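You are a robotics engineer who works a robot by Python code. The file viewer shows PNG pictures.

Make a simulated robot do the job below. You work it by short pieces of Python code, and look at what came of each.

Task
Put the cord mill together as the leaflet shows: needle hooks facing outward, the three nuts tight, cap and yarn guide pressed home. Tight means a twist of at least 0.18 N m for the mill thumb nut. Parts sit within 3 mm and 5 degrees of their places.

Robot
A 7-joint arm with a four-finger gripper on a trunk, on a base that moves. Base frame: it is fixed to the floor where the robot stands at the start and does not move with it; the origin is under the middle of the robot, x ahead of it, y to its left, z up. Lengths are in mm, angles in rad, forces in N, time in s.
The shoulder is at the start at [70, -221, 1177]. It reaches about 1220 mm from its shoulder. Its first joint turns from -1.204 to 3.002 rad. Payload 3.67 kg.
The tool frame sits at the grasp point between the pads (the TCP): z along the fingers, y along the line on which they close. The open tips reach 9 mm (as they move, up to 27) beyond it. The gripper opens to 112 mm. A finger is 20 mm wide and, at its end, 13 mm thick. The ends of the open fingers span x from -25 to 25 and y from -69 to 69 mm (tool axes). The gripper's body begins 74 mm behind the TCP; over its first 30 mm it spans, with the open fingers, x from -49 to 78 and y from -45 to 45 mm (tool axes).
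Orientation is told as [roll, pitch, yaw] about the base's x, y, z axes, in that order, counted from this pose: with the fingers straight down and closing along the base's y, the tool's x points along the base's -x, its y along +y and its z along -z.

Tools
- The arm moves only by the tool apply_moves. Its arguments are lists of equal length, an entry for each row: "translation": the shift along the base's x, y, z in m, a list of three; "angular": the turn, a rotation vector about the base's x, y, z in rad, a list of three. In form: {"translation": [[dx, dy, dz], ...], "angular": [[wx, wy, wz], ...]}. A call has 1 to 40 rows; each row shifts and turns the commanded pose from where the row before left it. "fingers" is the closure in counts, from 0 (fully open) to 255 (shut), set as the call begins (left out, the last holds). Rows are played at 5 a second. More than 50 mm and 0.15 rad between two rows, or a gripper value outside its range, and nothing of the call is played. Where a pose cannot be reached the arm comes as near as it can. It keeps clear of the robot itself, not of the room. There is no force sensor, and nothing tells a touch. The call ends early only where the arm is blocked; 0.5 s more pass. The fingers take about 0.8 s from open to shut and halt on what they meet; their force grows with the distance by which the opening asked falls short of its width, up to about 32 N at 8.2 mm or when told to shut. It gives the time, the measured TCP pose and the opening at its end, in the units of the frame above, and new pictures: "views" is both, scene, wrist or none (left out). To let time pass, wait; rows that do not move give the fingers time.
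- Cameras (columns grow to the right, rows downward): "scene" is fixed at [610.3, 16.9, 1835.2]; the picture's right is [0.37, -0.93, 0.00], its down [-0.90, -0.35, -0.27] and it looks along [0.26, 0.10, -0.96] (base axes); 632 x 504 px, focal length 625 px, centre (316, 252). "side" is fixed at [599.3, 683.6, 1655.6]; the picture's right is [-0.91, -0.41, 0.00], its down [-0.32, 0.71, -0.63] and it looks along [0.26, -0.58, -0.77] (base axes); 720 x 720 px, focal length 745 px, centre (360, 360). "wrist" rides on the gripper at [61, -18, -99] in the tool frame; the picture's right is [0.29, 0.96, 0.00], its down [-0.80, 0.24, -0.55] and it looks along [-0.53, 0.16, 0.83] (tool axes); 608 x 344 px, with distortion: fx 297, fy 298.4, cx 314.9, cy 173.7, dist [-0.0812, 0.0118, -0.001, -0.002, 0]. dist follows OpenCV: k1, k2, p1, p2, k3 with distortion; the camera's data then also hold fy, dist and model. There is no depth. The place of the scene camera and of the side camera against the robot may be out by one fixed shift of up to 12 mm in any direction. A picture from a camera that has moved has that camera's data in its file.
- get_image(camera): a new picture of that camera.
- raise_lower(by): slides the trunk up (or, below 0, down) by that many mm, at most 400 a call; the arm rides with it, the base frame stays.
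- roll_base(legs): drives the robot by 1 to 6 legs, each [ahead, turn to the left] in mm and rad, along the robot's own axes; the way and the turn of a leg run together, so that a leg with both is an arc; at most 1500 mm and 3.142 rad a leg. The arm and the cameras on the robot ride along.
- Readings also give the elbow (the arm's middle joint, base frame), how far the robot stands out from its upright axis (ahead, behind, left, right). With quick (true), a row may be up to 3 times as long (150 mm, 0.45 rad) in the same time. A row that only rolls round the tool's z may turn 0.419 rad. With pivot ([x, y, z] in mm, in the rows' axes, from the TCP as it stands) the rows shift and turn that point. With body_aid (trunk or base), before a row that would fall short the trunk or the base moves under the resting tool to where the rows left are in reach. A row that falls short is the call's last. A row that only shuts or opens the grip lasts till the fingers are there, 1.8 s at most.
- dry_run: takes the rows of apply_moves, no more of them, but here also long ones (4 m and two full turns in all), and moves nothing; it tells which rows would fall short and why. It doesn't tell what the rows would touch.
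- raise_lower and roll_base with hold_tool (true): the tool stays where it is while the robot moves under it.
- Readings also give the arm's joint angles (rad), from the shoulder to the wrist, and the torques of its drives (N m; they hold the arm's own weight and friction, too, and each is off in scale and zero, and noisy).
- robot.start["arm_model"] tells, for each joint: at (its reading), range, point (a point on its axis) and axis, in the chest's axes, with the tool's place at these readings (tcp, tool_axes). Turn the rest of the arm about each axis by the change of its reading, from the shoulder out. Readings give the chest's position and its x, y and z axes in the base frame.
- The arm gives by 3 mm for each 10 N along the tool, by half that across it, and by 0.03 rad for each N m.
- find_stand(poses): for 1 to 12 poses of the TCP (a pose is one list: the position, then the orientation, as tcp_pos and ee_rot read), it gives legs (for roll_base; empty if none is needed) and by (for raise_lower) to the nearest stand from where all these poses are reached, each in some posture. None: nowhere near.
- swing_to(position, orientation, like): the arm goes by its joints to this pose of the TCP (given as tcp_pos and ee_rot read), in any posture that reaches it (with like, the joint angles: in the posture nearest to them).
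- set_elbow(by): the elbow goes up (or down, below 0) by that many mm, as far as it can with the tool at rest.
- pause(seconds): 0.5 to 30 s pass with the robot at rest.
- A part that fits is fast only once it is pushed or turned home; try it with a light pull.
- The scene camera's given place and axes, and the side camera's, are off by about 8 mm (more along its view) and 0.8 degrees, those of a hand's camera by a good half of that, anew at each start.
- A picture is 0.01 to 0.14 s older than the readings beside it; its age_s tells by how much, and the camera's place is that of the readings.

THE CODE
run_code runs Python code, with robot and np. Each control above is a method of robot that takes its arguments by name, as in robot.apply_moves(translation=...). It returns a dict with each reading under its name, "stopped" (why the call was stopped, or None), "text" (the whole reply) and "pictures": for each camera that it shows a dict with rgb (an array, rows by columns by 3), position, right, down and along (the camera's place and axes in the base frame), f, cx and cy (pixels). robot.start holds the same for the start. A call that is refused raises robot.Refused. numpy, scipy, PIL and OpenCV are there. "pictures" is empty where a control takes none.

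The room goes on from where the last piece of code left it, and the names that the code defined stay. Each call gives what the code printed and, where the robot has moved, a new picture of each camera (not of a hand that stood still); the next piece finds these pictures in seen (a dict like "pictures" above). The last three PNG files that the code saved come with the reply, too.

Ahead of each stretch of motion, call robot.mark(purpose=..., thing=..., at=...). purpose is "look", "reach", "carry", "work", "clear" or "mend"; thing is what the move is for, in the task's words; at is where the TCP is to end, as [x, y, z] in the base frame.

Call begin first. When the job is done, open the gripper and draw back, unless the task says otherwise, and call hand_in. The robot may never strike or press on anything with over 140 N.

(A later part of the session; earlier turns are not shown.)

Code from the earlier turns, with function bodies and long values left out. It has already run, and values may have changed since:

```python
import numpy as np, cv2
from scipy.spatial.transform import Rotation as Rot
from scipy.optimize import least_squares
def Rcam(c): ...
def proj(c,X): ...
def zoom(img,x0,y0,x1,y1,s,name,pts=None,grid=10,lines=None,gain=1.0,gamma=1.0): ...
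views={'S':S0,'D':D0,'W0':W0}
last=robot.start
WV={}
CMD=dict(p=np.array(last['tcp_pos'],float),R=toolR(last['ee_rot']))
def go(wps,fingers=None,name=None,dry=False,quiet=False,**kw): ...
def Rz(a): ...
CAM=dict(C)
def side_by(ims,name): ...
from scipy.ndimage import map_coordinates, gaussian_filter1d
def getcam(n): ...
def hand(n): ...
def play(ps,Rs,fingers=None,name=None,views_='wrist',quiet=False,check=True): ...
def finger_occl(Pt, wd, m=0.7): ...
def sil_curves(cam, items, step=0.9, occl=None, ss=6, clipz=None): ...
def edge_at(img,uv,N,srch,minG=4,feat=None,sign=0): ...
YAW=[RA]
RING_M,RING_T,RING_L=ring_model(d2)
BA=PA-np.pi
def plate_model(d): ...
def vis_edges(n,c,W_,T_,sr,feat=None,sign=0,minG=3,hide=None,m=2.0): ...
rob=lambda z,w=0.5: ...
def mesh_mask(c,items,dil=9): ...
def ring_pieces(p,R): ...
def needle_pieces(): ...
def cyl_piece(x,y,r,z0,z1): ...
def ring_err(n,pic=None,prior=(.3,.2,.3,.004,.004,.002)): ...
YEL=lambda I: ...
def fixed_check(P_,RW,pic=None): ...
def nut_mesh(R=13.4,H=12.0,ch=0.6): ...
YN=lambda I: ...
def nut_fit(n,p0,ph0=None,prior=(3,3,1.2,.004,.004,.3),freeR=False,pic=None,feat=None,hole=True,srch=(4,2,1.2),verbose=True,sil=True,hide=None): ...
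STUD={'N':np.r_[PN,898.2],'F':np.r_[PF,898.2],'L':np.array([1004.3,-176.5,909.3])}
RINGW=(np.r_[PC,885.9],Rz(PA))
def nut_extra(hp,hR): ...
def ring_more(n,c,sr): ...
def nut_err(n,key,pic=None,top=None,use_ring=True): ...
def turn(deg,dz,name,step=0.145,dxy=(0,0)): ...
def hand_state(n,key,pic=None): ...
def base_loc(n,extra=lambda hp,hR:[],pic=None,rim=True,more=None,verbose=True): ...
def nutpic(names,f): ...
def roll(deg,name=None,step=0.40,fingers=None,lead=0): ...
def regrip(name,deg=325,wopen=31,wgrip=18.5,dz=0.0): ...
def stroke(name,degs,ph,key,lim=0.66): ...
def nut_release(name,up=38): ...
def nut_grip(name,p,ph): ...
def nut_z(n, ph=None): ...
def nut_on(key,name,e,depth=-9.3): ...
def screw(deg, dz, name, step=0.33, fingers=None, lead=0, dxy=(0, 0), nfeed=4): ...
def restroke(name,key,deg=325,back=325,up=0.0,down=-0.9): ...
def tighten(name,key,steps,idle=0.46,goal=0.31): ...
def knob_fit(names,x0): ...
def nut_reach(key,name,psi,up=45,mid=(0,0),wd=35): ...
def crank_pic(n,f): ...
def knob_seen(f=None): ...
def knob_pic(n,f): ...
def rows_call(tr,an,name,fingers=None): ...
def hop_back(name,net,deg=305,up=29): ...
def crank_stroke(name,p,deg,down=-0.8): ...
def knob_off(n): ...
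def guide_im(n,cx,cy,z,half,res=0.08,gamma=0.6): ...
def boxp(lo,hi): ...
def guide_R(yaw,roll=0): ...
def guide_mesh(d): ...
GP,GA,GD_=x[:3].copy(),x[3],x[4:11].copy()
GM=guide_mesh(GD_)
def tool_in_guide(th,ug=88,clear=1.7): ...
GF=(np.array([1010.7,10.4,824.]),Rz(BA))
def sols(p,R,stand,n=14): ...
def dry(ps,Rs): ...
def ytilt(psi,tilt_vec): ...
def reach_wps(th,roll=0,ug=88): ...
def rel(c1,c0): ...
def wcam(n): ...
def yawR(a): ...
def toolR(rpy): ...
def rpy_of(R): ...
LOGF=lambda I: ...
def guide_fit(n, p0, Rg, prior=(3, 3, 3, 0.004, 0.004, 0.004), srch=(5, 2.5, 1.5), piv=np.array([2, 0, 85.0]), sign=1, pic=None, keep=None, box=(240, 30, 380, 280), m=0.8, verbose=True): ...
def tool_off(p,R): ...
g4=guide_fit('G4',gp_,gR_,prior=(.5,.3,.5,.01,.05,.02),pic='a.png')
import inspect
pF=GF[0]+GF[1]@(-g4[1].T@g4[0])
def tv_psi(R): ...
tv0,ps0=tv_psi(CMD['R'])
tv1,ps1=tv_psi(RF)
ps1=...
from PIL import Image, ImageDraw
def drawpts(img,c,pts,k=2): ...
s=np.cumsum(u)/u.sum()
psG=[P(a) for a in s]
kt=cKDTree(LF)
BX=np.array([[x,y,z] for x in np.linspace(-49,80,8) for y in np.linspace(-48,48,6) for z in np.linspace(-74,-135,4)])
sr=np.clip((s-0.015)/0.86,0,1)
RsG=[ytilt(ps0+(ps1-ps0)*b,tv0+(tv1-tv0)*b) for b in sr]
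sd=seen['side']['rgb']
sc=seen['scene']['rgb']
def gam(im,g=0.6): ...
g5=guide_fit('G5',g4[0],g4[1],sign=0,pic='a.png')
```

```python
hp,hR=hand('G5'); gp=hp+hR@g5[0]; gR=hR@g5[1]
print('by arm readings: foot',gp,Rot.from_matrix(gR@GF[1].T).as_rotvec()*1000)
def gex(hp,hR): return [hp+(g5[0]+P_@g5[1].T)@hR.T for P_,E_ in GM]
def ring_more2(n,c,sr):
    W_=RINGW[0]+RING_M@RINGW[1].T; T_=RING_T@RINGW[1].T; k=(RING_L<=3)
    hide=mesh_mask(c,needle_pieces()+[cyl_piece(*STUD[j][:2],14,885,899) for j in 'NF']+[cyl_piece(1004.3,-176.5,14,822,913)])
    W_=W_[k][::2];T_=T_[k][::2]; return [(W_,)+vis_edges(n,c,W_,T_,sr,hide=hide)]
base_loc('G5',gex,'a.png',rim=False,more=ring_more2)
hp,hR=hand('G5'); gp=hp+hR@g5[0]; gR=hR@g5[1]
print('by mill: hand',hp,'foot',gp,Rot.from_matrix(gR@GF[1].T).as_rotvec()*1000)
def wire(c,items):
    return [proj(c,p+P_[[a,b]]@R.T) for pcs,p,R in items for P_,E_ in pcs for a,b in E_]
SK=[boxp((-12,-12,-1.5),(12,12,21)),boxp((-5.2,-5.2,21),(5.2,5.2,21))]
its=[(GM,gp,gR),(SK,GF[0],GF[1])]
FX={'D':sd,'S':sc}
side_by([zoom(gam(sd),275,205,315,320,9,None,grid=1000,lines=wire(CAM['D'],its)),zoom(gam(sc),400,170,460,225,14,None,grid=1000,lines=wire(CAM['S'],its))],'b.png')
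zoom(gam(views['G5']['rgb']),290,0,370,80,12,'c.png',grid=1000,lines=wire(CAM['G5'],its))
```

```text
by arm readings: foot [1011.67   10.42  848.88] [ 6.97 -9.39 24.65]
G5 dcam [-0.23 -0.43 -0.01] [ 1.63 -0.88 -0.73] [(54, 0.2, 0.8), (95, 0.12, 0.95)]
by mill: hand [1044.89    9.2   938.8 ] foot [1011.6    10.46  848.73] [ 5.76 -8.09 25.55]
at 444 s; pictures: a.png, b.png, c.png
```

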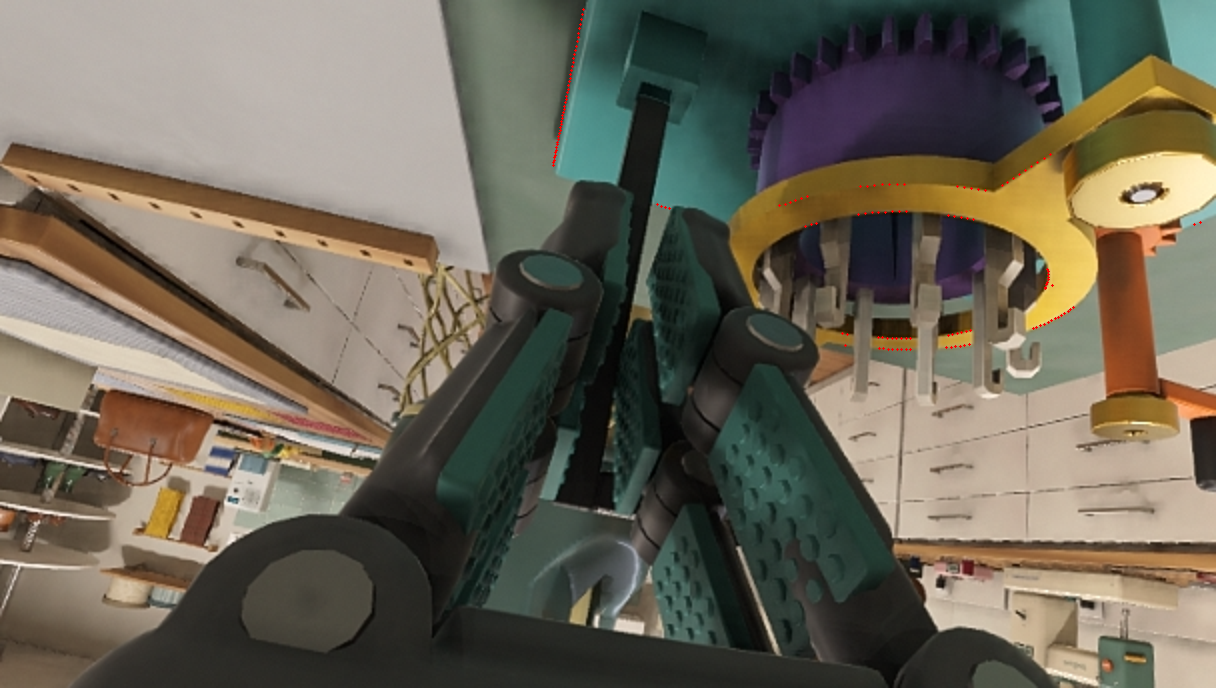

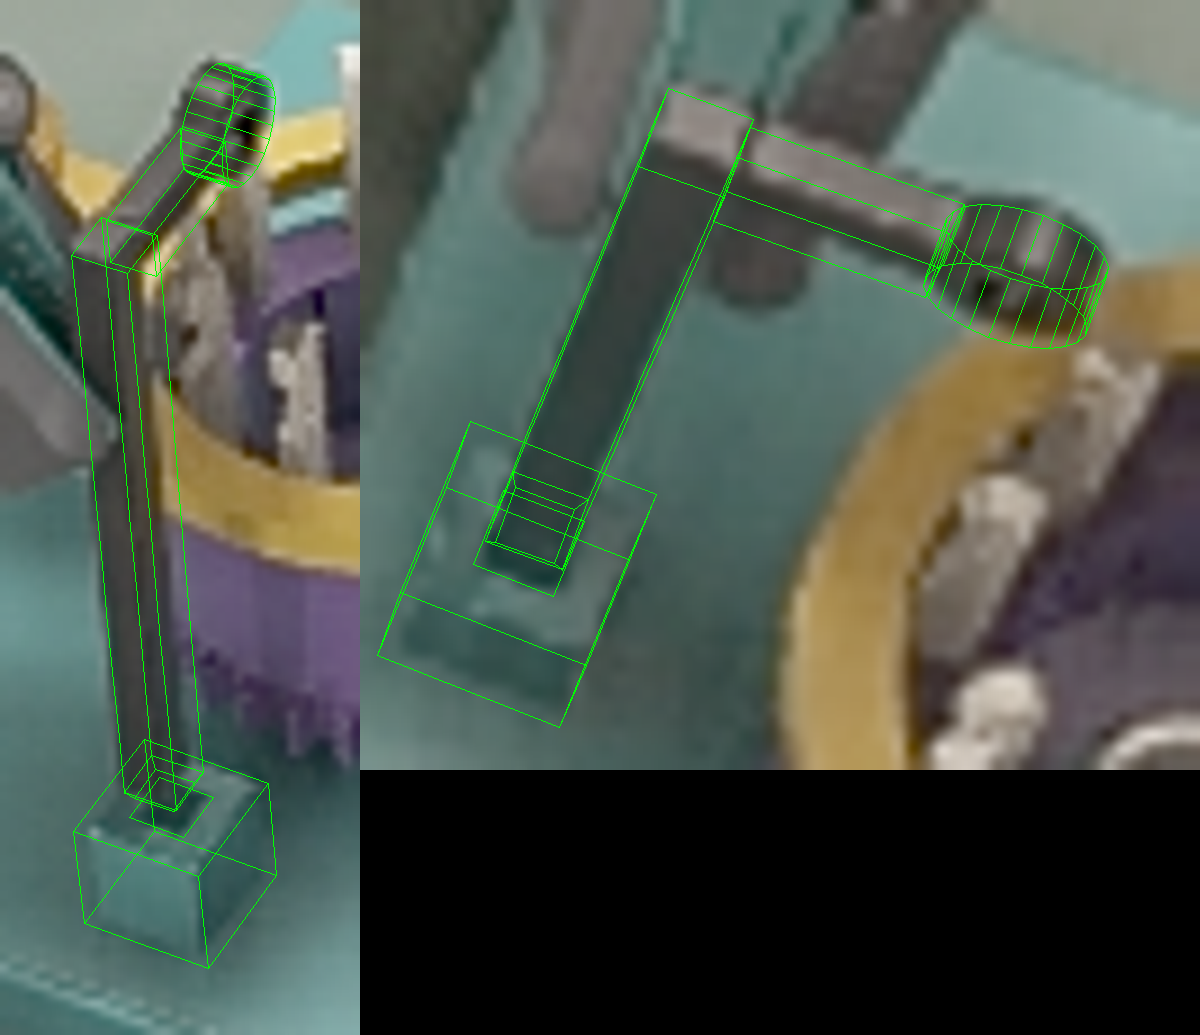

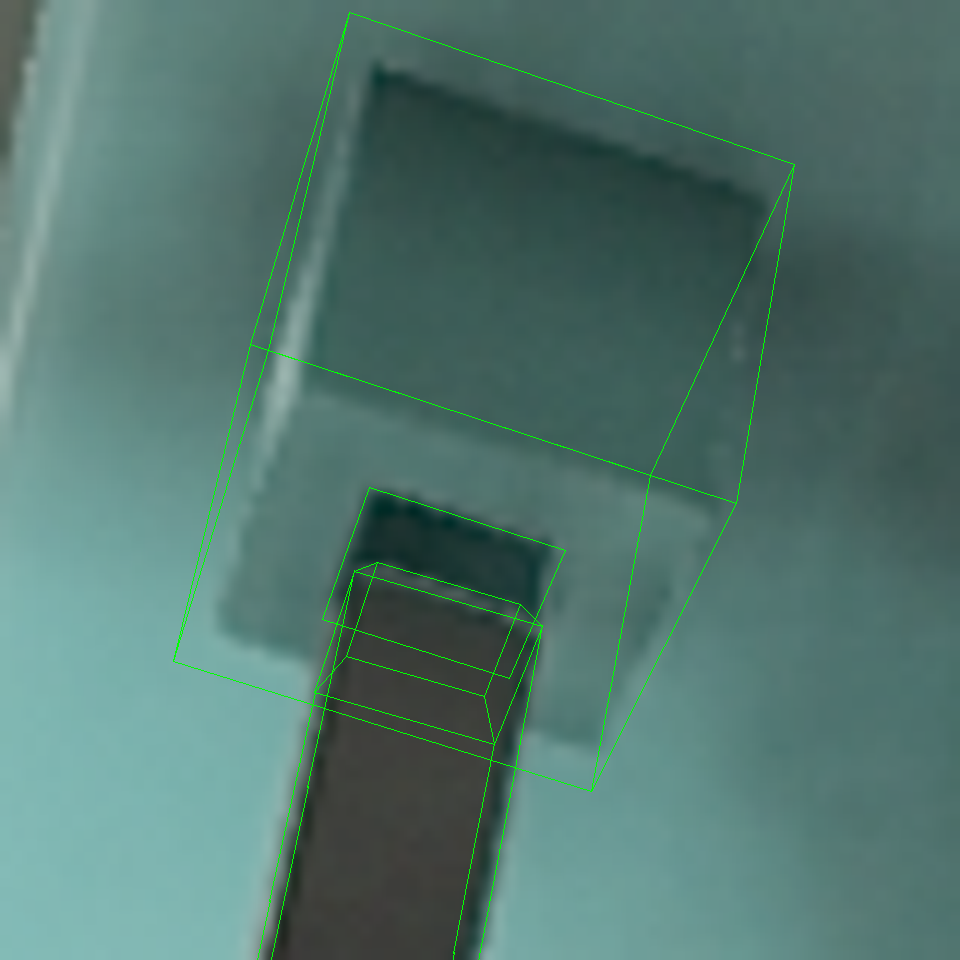

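```python
def sock_edges(a,h,zt):
    # edges in socket frame (z absolute)
    c=[(a,a),(-a,a),(-a,-a),(a,-a)]; hc=[(h,h),(-h,h),(-h,-h),(h,-h)]
    E={}
    for i,nm in enumerate(['yp','xm','ym','xp']):
        E['t'+nm]=(np.r_[c[i],zt],np.r_[c[(i+1)%4],zt]); E['b'+nm]=(np.r_[c[i],822.5],np.r_[c[(i+1)%4],822.5]); E['h'+nm]=(np.r_[hc[i],zt],np.r_[hc[(i+1)%4],zt])
    for i,nm in enumerate(['pp','mp','mm','pm']): E['v'+nm]=(np.r_[c[i],822.5],np.r_[c[i],zt])
    return E
def sockW(y,key,t):
    A,B=sock_edges(y[2],y[3],y[4])[key]; return np.r_[y[0],y[1],0]+(A[None]*(1-t[:,None])+B[None]*t[:,None])@Rz(BA).T
ysk=np.array([1010.7,10.4,10.3,5.0,845.])
tt=np.linspace(0.1,0.9,17)
use={'G5':[('bxp',tt),('txp',tt),('hxp',tt),('txm',np.r_[np.linspace(.05,.2,5),np.linspace(.85,.95,4)]),('tym',np.linspace(0.05,0.5,9)),('typ',np.linspace(.55,.95,9)),('hyp',np.linspace(.1,.3,4)),('hym',np.linspace(.7,.9,4)),('vpm',np.linspace(0.05,0.3,5))]}
for it in range(3):
    Dd=[]
    for n,L_ in use.items():
        c=CAM[n]; img=views[n]['rgb']
        for key,t in L_:
            uv=proj(c,sockW(ysk,key,t)); tg=proj(c,sockW(ysk,key,t+0.01))-uv; tg/=np.linalg.norm(tg,axis=1)[:,None]; N=np.c_[tg[:,1],-tg[:,0]]
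            e,ok=edge_at(img,uv,N,1.6,minG=2); Dd.append((c,key,t[ok],N[ok],e[ok]))
    def rs(y): return np.concatenate([rob(((proj(c,sockW(y,key,t))-e)*N).sum(1)/0.25,0.7) for c,key,t,N,e in Dd]+[(y-[1010.7,10.4,10.3,5,845])/[2,2,1,1,1]])
    ysk=least_squares(rs,ysk).x
print(ysk,[(key,len(t),round(float(np.median(((proj(c,sockW(ysk,key,t))-e)*N).sum(1))),2)) for c,key,t,N,e in Dd])
def skw(c,y): return [proj(c,sockW(y,k,np.array([0,1.]))) for k in sock_edges(1,1,1)]
# guide in the fixed cameras and the wrist camera together
def guide_joint(n,gp,gR,fx,prior=(2,2,2,.02,.02,.03),zmin=4,verbose=True):
    v=np.zeros(6); hp,hR=hand(n); wd=WV[n]['w']
    pose=lambda v:(gp+v[:3],Rot.from_rotvec(v[3:]).as_matrix()@gR)
    for sr in(2,1.3,1.0):
        p,R=pose(v); Dd=[]
        for k,img in list(fx.items())+[(n,views[n]['rgb'])]:
            c=CAM[k]; (M,N),=sil_curves(c,[(GM,p,R)],step=0.7,occl=(lambda W_:finger_occl((W_-hp)@hR,wd,0.8)) if k==n else None)
            Wz=(p+M@R.T)[:,2]
            kp=(Wz>845+zmin) if k!=n else (Wz>846)
            if k!=n: kp&=~((M[:,2]>66)&(M[:,2]<112)&(abs(M[:,1])<6))
            M,N=M[kp],N[kp]; e,ok=edge_at(img,proj(c,p+M@R.T),N,sr,minG=5,feat=LOGF if k!=n else None,sign=1 if k!=n else 0); Dd.append((c,M[ok],N[ok],e[ok],k))
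        def rs(y):
            p,R=pose(y[:6]); return np.concatenate([0.5*rob((((proj(c,p+M@R.T)-e)*N).sum(1)+y[6+i])/0.25,0.7) for i,(c,M,N,e,k) in enumerate(Dd)]+[y[:6]/np.array(prior),y[6:]/0.1])
        yy=least_squares(rs,np.r_[v,np.zeros(len(Dd))],x_scale=[1,1,1,.01,.01,.01]+[1]*len(Dd)).x; v=yy[:6]
    p,R=pose(v)
    if verbose: print('foot',p,'turn',Rot.from_matrix(R@GF[1].T).as_rotvec()*1000,'bias',yy[6:],[(k,len(M),round(float(np.median(np.abs(((proj(c,p+M@R.T)-e)*N).sum(1)+yy[6+i]))),2)) for i,(c,M,N,e,k) in enumerate(Dd)])
    return p,R
gp2,gR2=guide_joint('G5',gp,gR,FX)
its=[(GM,gp2,gR2)]
side_by([zoom(gam(sd),275,205,315,320,9,None,grid=1000,lines=wire(CAM['D'],its)+skw(CAM['D'],ysk)),zoom(gam(sc),400,170,460,225,14,None,grid=1000,lines=wire(CAM['S'],its)+skw(CAM['S'],ysk))],'b.png')
zoom(gam(views['G5']['rgb']),290,0,370,80,12,'c.png',grid=1000,lines=wire(CAM['G5'],its)+skw(CAM['G5'],ysk))
```

```text
[1010.02   10.58   10.2     4.89  844.  ] [('bxp', 17, 0.01), ('txp', 17, -0.0), ('hxp', 17, 0.01), ('txm', 9, -0.75), ('tym', 1, -0.05), ('typ', 9, 0.07), ('hyp', 4, 0.04), ('hym', 4, 0.12), ('vpm', 1, -0.95)]
foot [1012.37   10.44  849.43] turn [ 3.58 -2.26 28.48] bias [-0.11 -0.03 -0.09] [('D', 158, 0.21), ('S', 179, 0.2), ('G5', 253, 0.11)]
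at 444 s; pictures: b.png, c.png
```

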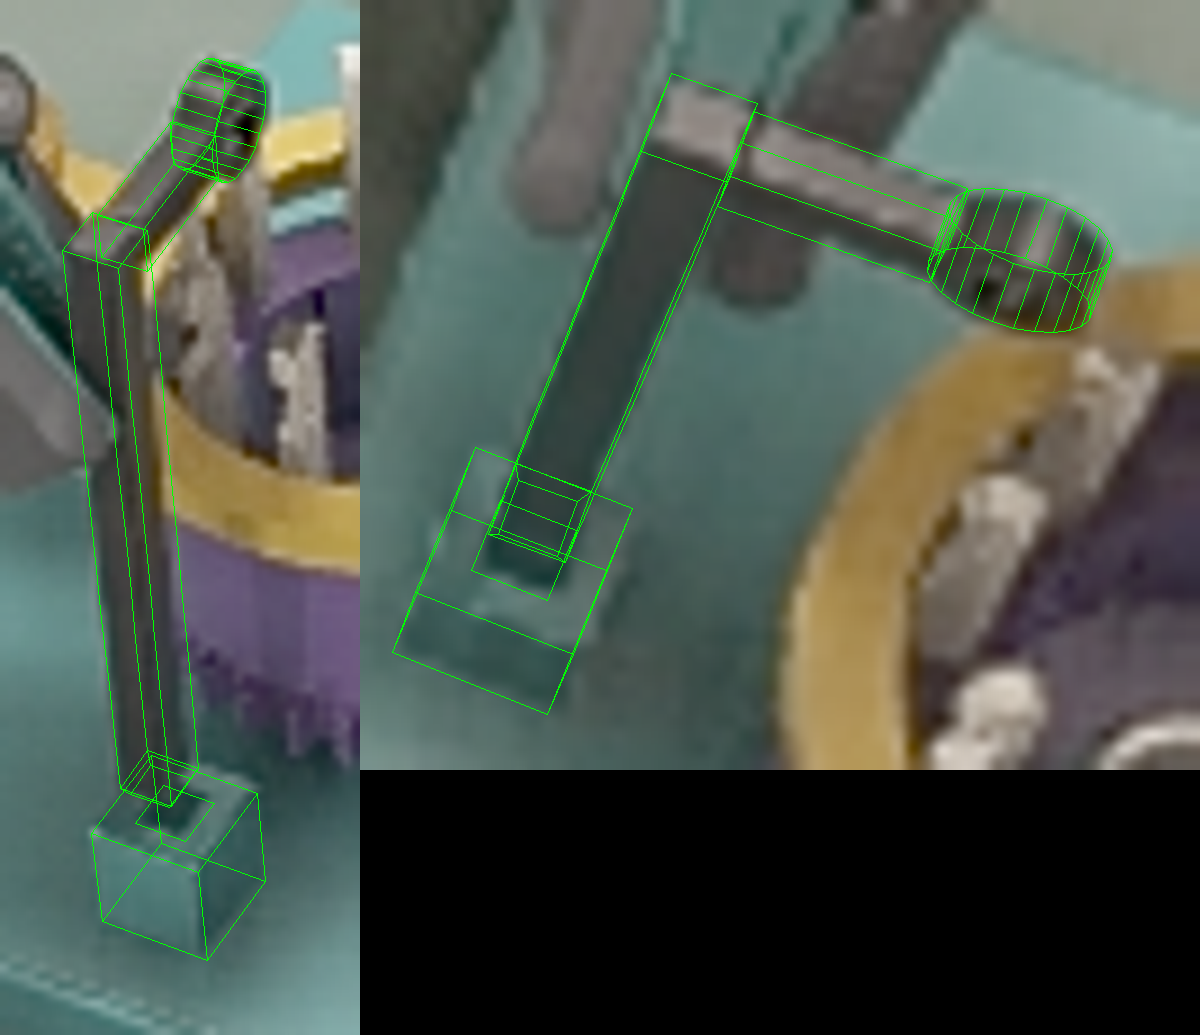

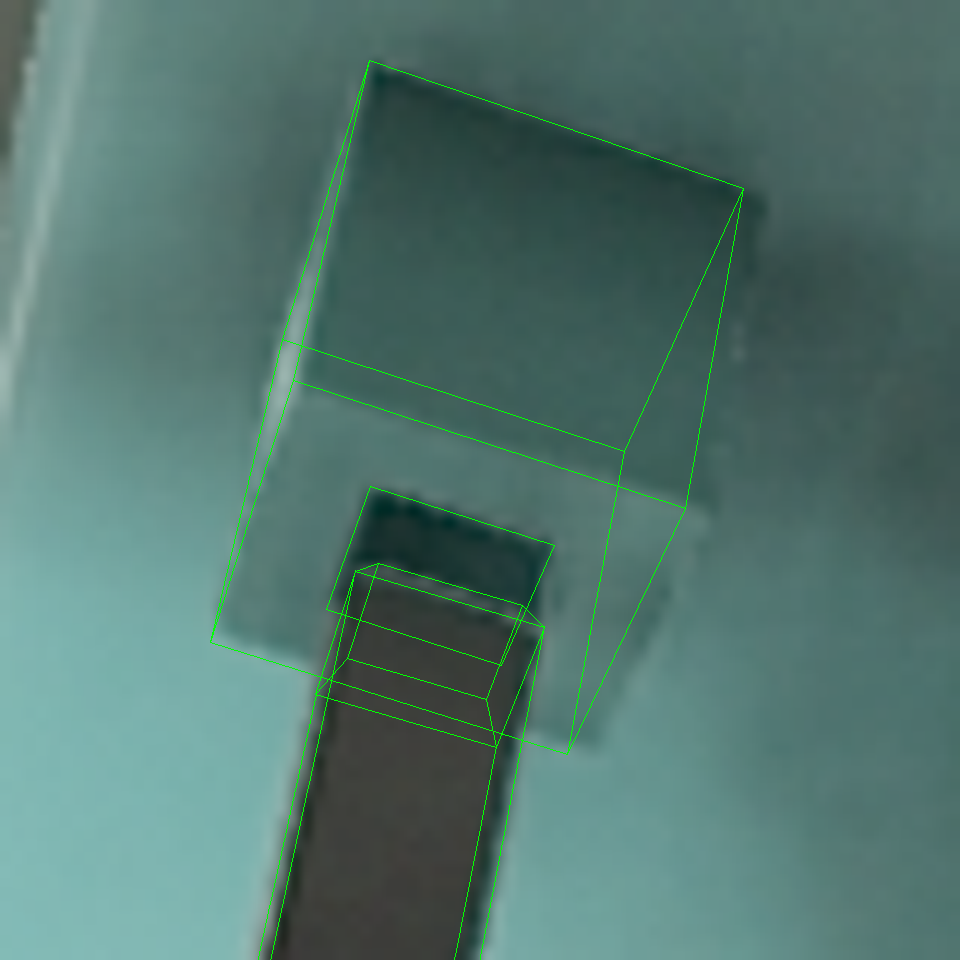

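```python
cand=[]
for n in WV:
    try: c=getcam(n)
    except Exception as e: continue
    Pt=np.array([[1010.4,10.4,844.5]]); q=(Pt-c['position'])@Rcam(c).T
    if q[0,2]<30 or np.hypot(q[0,0],q[0,1])/q[0,2]>1.2: continue
    uv=proj(c,Pt)[0]; hp_,hR_=hand(n)
    if 20<uv[0]<588 and 15<uv[1]<300 and not finger_occl((Pt-hp_)@hR_,WV[n]['w'],3)[0]:
        d=c['position']-Pt[0]; cand.append((round(np.linalg.norm(d)),n,n in CAM,d.round().tolist(),uv.round().tolist()))
for c_ in sorted(cand): print(c_)
```

```text
(148, 'W19', False, [-60.0, -50.0, 126.0], [490.0, 56.0])
(162, 'W18', True, [-58.0, -48.0, 143.0], [468.0, 47.0])
(192, 'R9', True, [12.0, -103.0, 162.0], [513.0, 20.0])
(193, 'N3j', True, [-62.0, -26.0, 181.0], [417.0, 47.0])
(194, 'R8', True, [13.0, -104.0, 163.0], [513.0, 23.0])
(198, 'G5', True, [150.0, 13.0, 129.0], [327.0, 48.0])
(202, 'U0f1', True, [-17.0, -103.0, 173.0], [120.0, 16.0])
(203, 'W20', True, [-59.0, -49.0, 188.0], [435.0, 33.0])
(206, 'R7', True, [12.0, -103.0, 178.0], [497.0, 20.0])
(209, 'N1j', True, [-6.0, -105.0, 181.0], [447.0, 98.0])
(210, 'U0f2', True, [-25.0, -118.0, 172.0], [118.0, 67.0])
(212, 'R5', True, [11.0, -104.0, 184.0], [491.0, 20.0])
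(212, 'R6', True, [13.0, -104.0, 184.0], [493.0, 18.0])
(213, 'W38', False, [-131.0, 91.0, 141.0], [95.0, 172.0])
(214, 'U0d1', True, [-27.0, -123.0, 173.0], [120.0, 80.0])
(217, 'N3i', True, [-64.0, -26.0, 206.0], [407.0, 41.0])
(217, 'U0t0', True, [-124.0, -28.0, 176.0], [500.0, 93.0])
(218, 'N3k', True, [-62.0, -26.0, 207.0], [405.0, 39.0])
(218, 'U1s3t', True, [129.0, -42.0, 171.0], [123.0, 110.0])
(220, 'U0f3', True, [-35.0, -131.0, 172.0], [127.0, 112.0])
(223, 'N3h', True, [-63.0, -27.0, 213.0], [405.0, 38.0])
(223, 'U0t3', True, [-134.0, -38.0, 174.0], [488.0, 130.0])
(223, 'W17', True, [-59.0, -48.0, 210.0], [424.0, 28.0])
(226, 'U0d2', True, [-44.0, -139.0, 173.0], [139.0, 140.0])
(228, 'U0f4', True, [-48.0, -141.0, 172.0], [145.0, 151.0])
(230, 'W39', False, [-132.0, 91.0, 165.0], [117.0, 153.0])
(231, 'N1i', True, [-6.0, -104.0, 205.0], [434.0, 87.0])
(231, 'U0r', False, [-51.0, -143.0, 174.0], [147.0, 153.0])
(231, 'U1j', True, [45.0, -147.0, 173.0], [467.0, 169.0])
(231, 'U1s1b', True, [45.0, -148.0, 171.0], [466.0, 170.0])
(231, 'U1s2b', True, [46.0, -149.0, 170.0], [468.0, 172.0])
(231, 'U1s3b', True, [45.0, -148.0, 172.0], [465.0, 170.0])
(232, 'N1k', True, [-6.0, -104.0, 207.0], [433.0, 85.0])
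(234, 'W37', True, [-135.0, 89.0, 169.0], [123.0, 153.0])
(236, 'U1i', True, [44.0, -147.0, 179.0], [462.0, 165.0])
(239, 'N1h', True, [-7.0, -106.0, 214.0], [430.0, 84.0])
(239, 'U1h0', True, [45.0, -147.0, 184.0], [461.0, 161.0])
(243, 'U1h', True, [44.0, -146.0, 189.0], [456.0, 158.0])
(244, 'W16', False, [-35.0, -80.0, 228.0], [286.0, 106.0])
(249, 'U0cb', False, [-106.0, -145.0, 173.0], [250.0, 232.0])
(250, 'U0b', True, [-107.0, -146.0, 172.0], [249.0, 235.0])
(250, 'U0eb', False, [-106.0, -146.0, 173.0], [250.0, 236.0])
(253, 'U0j2', True, [-119.0, -140.0, 174.0], [280.0, 242.0])
(255, 'U0j1', True, [-120.0, -140.0, 176.0], [279.0, 240.0])
(256, 'U0j0', True, [-120.0, -140.0, 178.0], [279.0, 238.0])
(257, 'U0i', True, [-120.0, -140.0, 180.0], [280.0, 237.0])
(260, 'U0h', True, [-118.0, -140.0, 184.0], [281.0, 233.0])
(261, 'U0h1', True, [-120.0, -140.0, 184.0], [280.0, 233.0])
(299, 'U2j', True, [-63.0, -224.0, 187.0], [483.0, 228.0])
(301, 'U2i', True, [-63.0, -225.0, 190.0], [482.0, 225.0])
(304, 'U2h', True, [-63.0, -221.0, 199.0], [475.0, 217.0])
(305, 'U2h0', True, [-64.0, -225.0, 196.0], [478.0, 221.0])
at 444 s; pictures: none, as the robot has not moved
```

```python
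def sqv(n,z=844.5,half=15,res=0.075):
    c=getcam(n); g=np.arange(-half,half,res)+res/2
    U,V=np.meshgrid(g,g); Pl=np.stack([-V,-U,0*U],-1).reshape(-1,3)@Rz(BA).T+[1010.5,10.4,z]
    uv=proj(c,Pl); img=views[n]['rgb'].astype(float)
    o=np.stack([map_coordinates(img[...,k],[uv[:,1]-.5,uv[:,0]-.5],order=3,mode='nearest') for k in range(3)],-1).reshape(len(g),len(g),3)
    o=np.clip(o,0,255); o=(255*np.clip(o/np.percentile(o,99),0,1)**0.8).astype(np.uint8); im=Image.fromarray(o); d=ImageDraw.Draw(im); cc=half/res
    for a in(5,11):
        for sx in(1,-1):
            for sy in(1,-1): X_,Y_=cc+sx*a/res,cc+sy*a/res; d.line([(X_-4,Y_),(X_+4,Y_)],fill=(255,0,0)); d.line([(X_,Y_-4),(X_,Y_+4)],fill=(255,0,0))
    d.text((3,3),n,fill=(255,255,0)); return im
nn=['W18','N3j','N3k','W20','R8','N1j','U1s3t','U0t0','W37','U1j','U0f2','G5']
ims=[sqv(n) for n in nn]; W_=Image.new('RGB',(1600,1200))
for i,im in enumerate(ims): W_.paste(im,((i%4)*400,(i//4)*400))
W_.save('a.png')
```

```text
at 444 s; pictures: a.png
```

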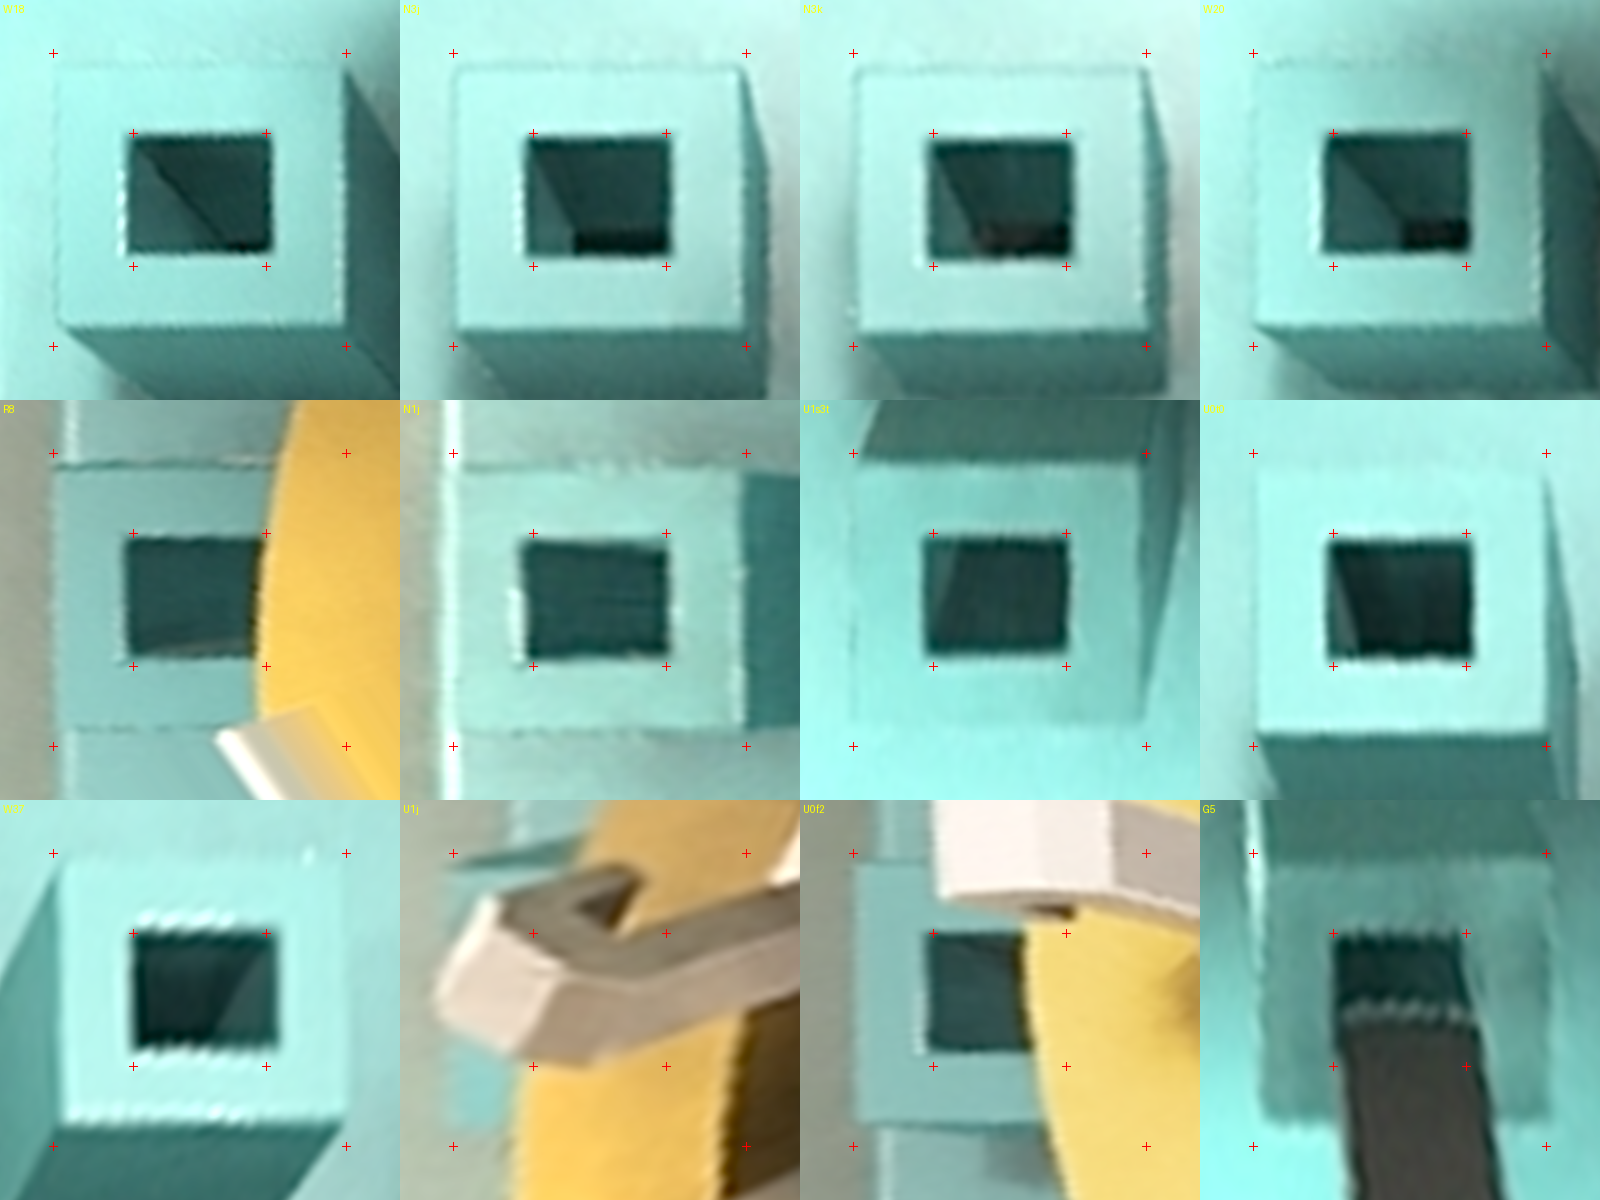

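```python
for P_,E_ in GM[:4]: print(P_.round(2).tolist())
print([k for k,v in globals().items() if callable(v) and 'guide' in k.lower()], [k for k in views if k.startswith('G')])
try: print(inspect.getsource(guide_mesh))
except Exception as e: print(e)
side_by([zoom(gam(sd),275,205,315,320,9,None,grid=1000),zoom(gam(sc),400,170,460,225,14,None,grid=1000)],'b.png')
```

```text
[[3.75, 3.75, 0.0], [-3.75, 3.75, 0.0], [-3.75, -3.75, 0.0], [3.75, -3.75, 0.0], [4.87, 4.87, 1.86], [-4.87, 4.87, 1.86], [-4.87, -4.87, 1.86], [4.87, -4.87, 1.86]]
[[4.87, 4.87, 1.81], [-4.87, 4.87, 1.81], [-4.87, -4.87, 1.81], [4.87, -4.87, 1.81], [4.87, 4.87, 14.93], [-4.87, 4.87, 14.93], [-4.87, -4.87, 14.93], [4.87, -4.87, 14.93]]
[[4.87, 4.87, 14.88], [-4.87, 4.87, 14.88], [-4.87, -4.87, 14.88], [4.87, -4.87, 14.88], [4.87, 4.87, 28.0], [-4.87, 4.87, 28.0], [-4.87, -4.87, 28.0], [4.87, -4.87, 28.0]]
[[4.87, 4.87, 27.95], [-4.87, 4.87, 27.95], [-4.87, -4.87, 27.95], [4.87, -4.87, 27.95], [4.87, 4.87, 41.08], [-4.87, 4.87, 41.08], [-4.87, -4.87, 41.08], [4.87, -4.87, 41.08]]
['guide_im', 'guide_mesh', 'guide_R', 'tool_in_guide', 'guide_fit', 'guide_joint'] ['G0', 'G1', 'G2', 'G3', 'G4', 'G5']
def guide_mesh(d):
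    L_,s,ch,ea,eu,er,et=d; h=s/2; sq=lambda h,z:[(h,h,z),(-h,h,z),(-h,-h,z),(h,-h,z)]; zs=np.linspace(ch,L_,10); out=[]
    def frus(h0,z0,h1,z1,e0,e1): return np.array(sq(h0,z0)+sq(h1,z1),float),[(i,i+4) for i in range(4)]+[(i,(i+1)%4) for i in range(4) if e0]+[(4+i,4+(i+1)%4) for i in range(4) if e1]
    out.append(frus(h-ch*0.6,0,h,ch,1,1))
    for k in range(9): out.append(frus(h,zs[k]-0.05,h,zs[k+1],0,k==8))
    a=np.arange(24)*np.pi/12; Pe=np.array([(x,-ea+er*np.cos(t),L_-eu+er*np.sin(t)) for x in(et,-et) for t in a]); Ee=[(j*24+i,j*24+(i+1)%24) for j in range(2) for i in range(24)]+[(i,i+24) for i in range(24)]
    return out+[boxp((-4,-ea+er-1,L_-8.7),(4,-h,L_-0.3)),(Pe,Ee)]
at 444 s; pictures: b.png
```

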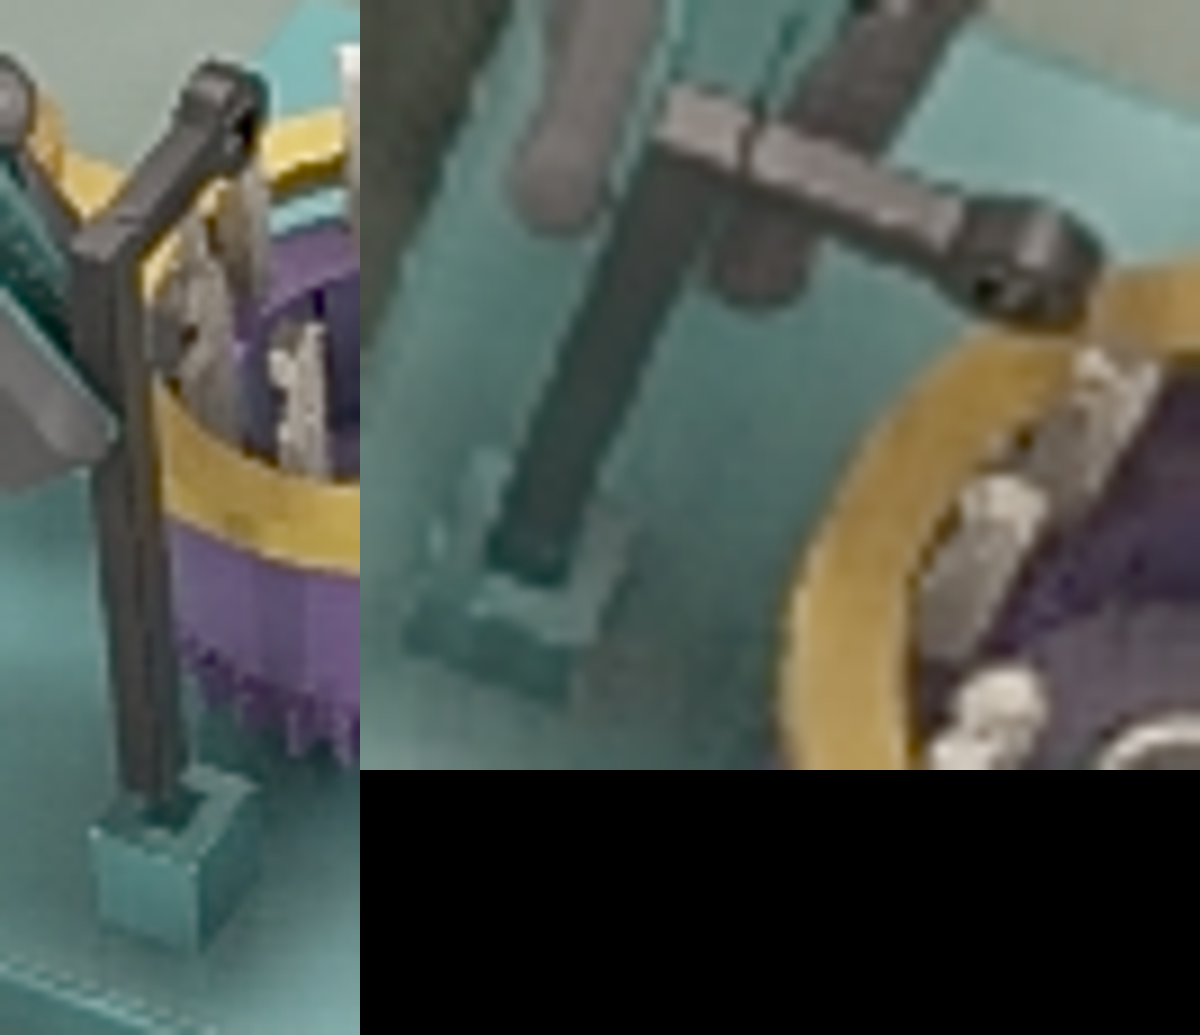

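```python
GM_old=GM
def guide_mesh2(L_=119.3,sx=8.0,sy=10.0,bv=0.5,ea=37.05,eu=4.3,er=9.0,et=3.8,ah=8):
    hx,hy=sx/2,sy/2
    def octo(i,z): return [(a,b,z) for a,b in[(hx-i,hy-bv-i),(hx-bv-i,hy-i),(-hx+bv+i,hy-i),(-hx+i,hy-bv-i),(-hx+i,-hy+bv+i),(-hx+bv+i,-hy+i),(hx-bv-i,-hy+i),(hx-i,-hy+bv+i)]]
    def fr(i0,z0,i1,z1,e0,e1): return np.array(octo(i0,z0)+octo(i1,z1),float),[(i,i+8) for i in range(8)]+[(i,(i+1)%8) for i in range(8) if e0]+[(8+i,8+(i+1)%8) for i in range(8) if e1]
    zs=np.linspace(bv,L_-bv,10); out=[fr(bv,0,0,bv,1,1),fr(0,L_-bv,bv,L_,1,1)]
    for k in range(9): out.append(fr(0,zs[k]-0.02,0,zs[k+1]+0.02,0,0))
    a=np.arange(24)*np.pi/12; Pe=np.array([(x,-ea+er*np.cos(t),L_-eu+er*np.sin(t)) for x in(et,-et) for t in a]); Ee=[(j*24+i,j*24+(i+1)%24) for j in range(2) for i in range(24)]+[(i,i+24) for i in range(24)]
    return out+[boxp((-hx+.25,-ea+er-1,L_-ah-0.1),(hx-.25,-hy,L_-0.25)),(Pe,Ee)]
for L_ in(118.5,119.3,120):
    GM=guide_mesh2(L_=L_); print(L_); gp2,gR2=guide_joint('G5',gp+[0.8,0,1.0],gR,FX)
GM=guide_mesh2(L_=119.0); gp2,gR2=guide_joint('G5',gp+[0.8,0,1.0],gR,FX)
SKc=np.array([1010.8,10.4,0]); SK=[boxp((-9.75,-10.75,822.5),(9.75,10.75,844.5)),boxp((-4.5,-5.5,844.5),(4.5,5.5,844.5))]
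def gshow(n,gp2,gR2,fx,box=(290,0,370,80)):
    its=[(GM,gp2,gR2),(SK,SKc,Rz(BA))]
    side_by([zoom(gam(fx['D']),275,205,315,320,9,None,grid=1000,lines=wire(CAM['D'],its)),zoom(gam(fx['S']),400,170,460,225,14,None,grid=1000,lines=wire(CAM['S'],its))],'b.png')
    side_by([zoom(gam(views[n]['rgb']),*box,9,None,grid=1000,lines=wire(CAM[n],its)),zoom(gam(views[n]['rgb']),*box,9,None,grid=1000)],'c.png')
gshow('G5',gp2,gR2,FX)
```

```text
118.5
foot [1013.38   10.46  849.99] turn [ 3.58 -7.98 21.31] bias [-0.04 -0.03 -0.14] [('D', 288, 0.15), ('S', 201, 0.17), ('G5', 278, 0.15)]
119.3
foot [1013.29   10.46  849.83] turn [ 3.28 -7.91 14.31] bias [-0.06 -0.03 -0.16] [('D', 287, 0.15), ('S', 208, 0.17), ('G5', 279, 0.15)]
120
foot [1013.28   10.46  849.76] turn [ 3.08 -8.75  8.82] bias [-0.06 -0.02 -0.17] [('D', 294, 0.16), ('S', 210, 0.18), ('G5', 282, 0.14)]
foot [1013.31   10.46  849.88] turn [ 3.41 -7.67 16.53] bias [-0.06 -0.03 -0.16] [('D', 290, 0.15), ('S', 201, 0.17), ('G5', 279, 0.15)]
at 444 s; pictures: b.png, c.png
```

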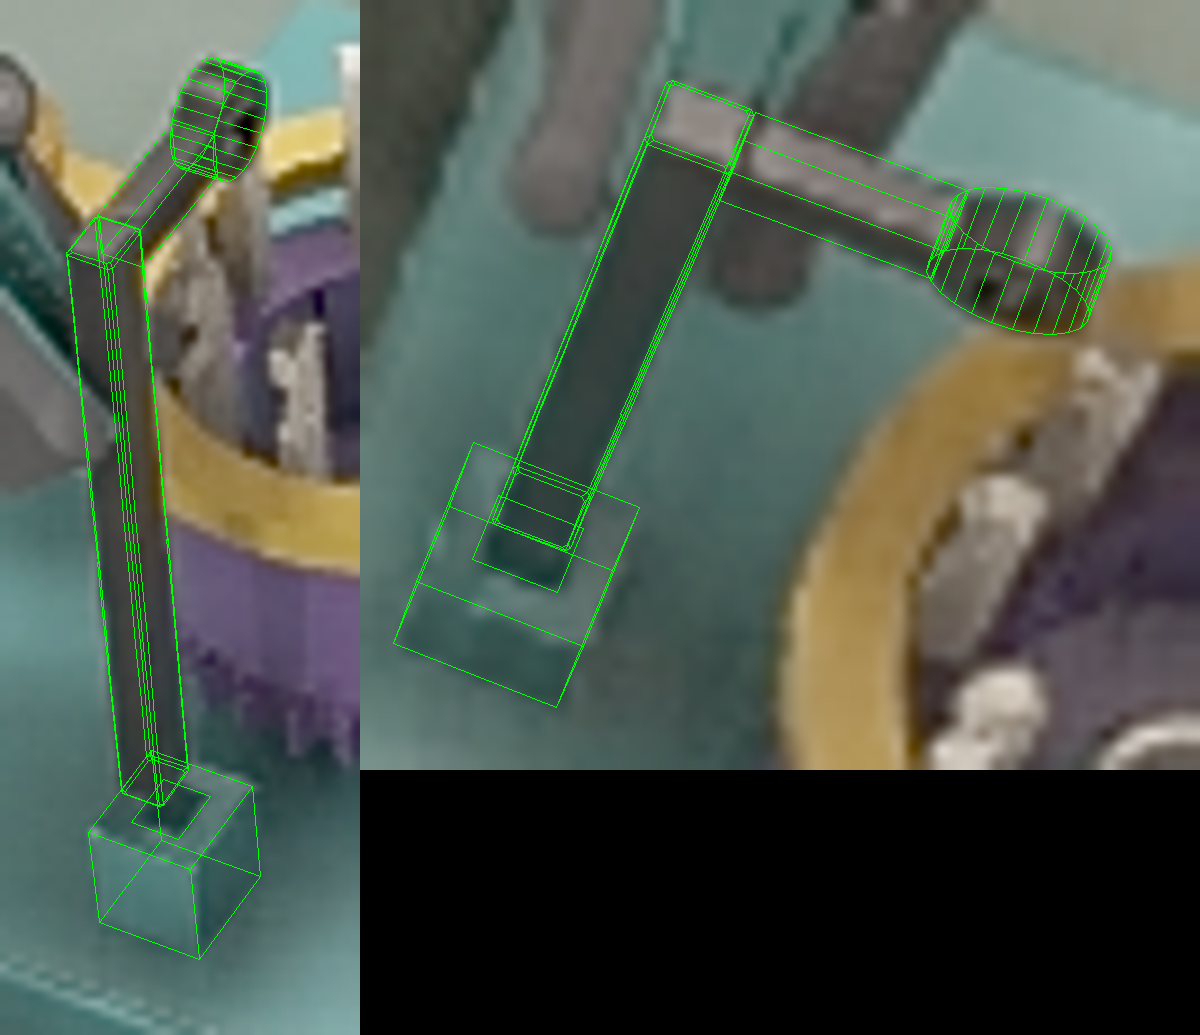

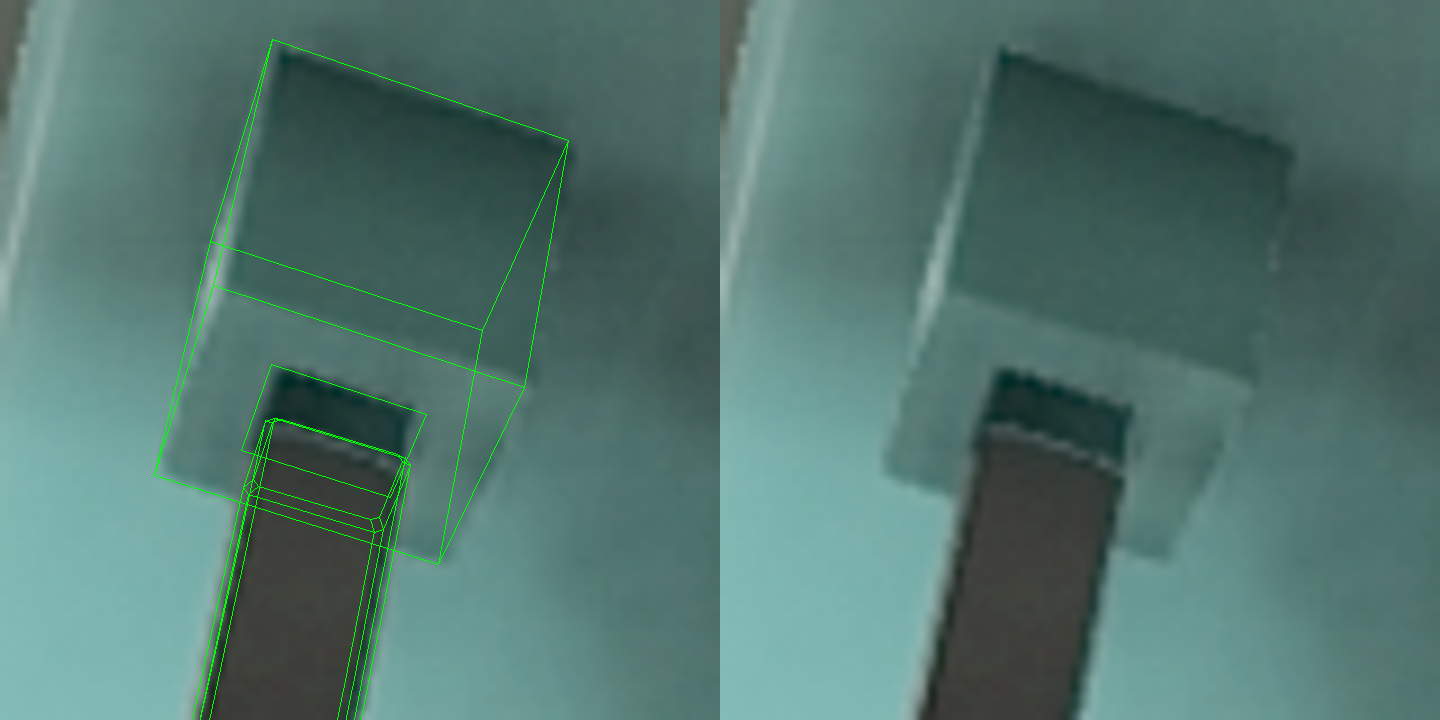

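```python
hp,hR=hand('G5'); gT=(hR.T@(gp2-hp),hR.T@gR2); print(gT[0])
def gmove(d,rv=(0,0,0),name=None,n=2,fingers=None):
    Rr_=Rot.from_rotvec(np.array(rv)/1000).as_matrix(); foot=CMD['p']+CMD['R']@gT[0]; R1=Rr_@CMD['R']; p1=foot+d-R1@gT[0]
    r=go([(p1,R1)],name=name,nmin=n,quiet=True,fingers=fingers)
    print('  q',last['joint angles'],'tau',last['joint torques'],'tcp',last['tcp_pos'])
    FXS[name]={'D':robot.get_image(camera='side')['pictures']['side']['rgb'],'S':robot.get_image(camera='scene')['pictures']['scene']['rgb']}
    return r
FXS={'G5':FX}
def gmeas(n,box=(290,0,370,80),zmin=4):
    def gex(hp,hR): return [hp+(gT[0]+P_@gT[1].T)@hR.T for P_,E_ in GM]
    CAM.pop(n,None); base_loc(n,gex,None,rim=False,more=ring_more2)
    hp,hR=hand(n); gp=hp+hR@gT[0]; gR=hR@gT[1]; print('hand',hp,'hand-cmd',hp-CMD['p'],'foot if rigid',gp,Rot.from_matrix(gR@GF[1].T).as_rotvec()*1000)
    p,R=guide_joint(n,gp,gR,FXS[n],prior=(1,1,1,.01,.01,.02),zmin=zmin); gshow(n,p,R,FXS[n],box); return p,R
gmove(np.array([-2.6,-0.3,-3.2]),(-3,6,-6),'G6')
g6=gmeas('G6')
```

```text
[32.88 -0.41 88.45]
  err [-0.7   1.13 -0.7 ] [-1.4  0.  -0.4] mrad w 9.8
  q [2.042, 0.621, 0.586, 1.395, 2.637, 1.555, 0.672] tau [47.82, -10.61, 13.98, -9.91, 0.94, 0.69, 0.45] tcp [1042.1, 10.0, 937.3]
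G6 dcam [ 0.51 -1.7  -0.19] [ 1.58 -1.56 -0.63] [(50, 0.36, 0.76), (99, 0.13, 0.93)]
hand [1042.88   10.41  936.26] hand-cmd [ 0.08  1.54 -1.74] foot if rigid [1010.78   11.55  847.53] [-0.99 -1.67  7.74]
foot [1010.39   11.52  847.31] turn [ 0.04 -1.02 18.7 ] bias [-0.02 -0.03 -0.13] [('D', 268, 0.18), ('S', 192, 0.17), ('G6', 273, 0.13)]
at 445 s; pictures: scene, wrist, side, b.png, c.png
```

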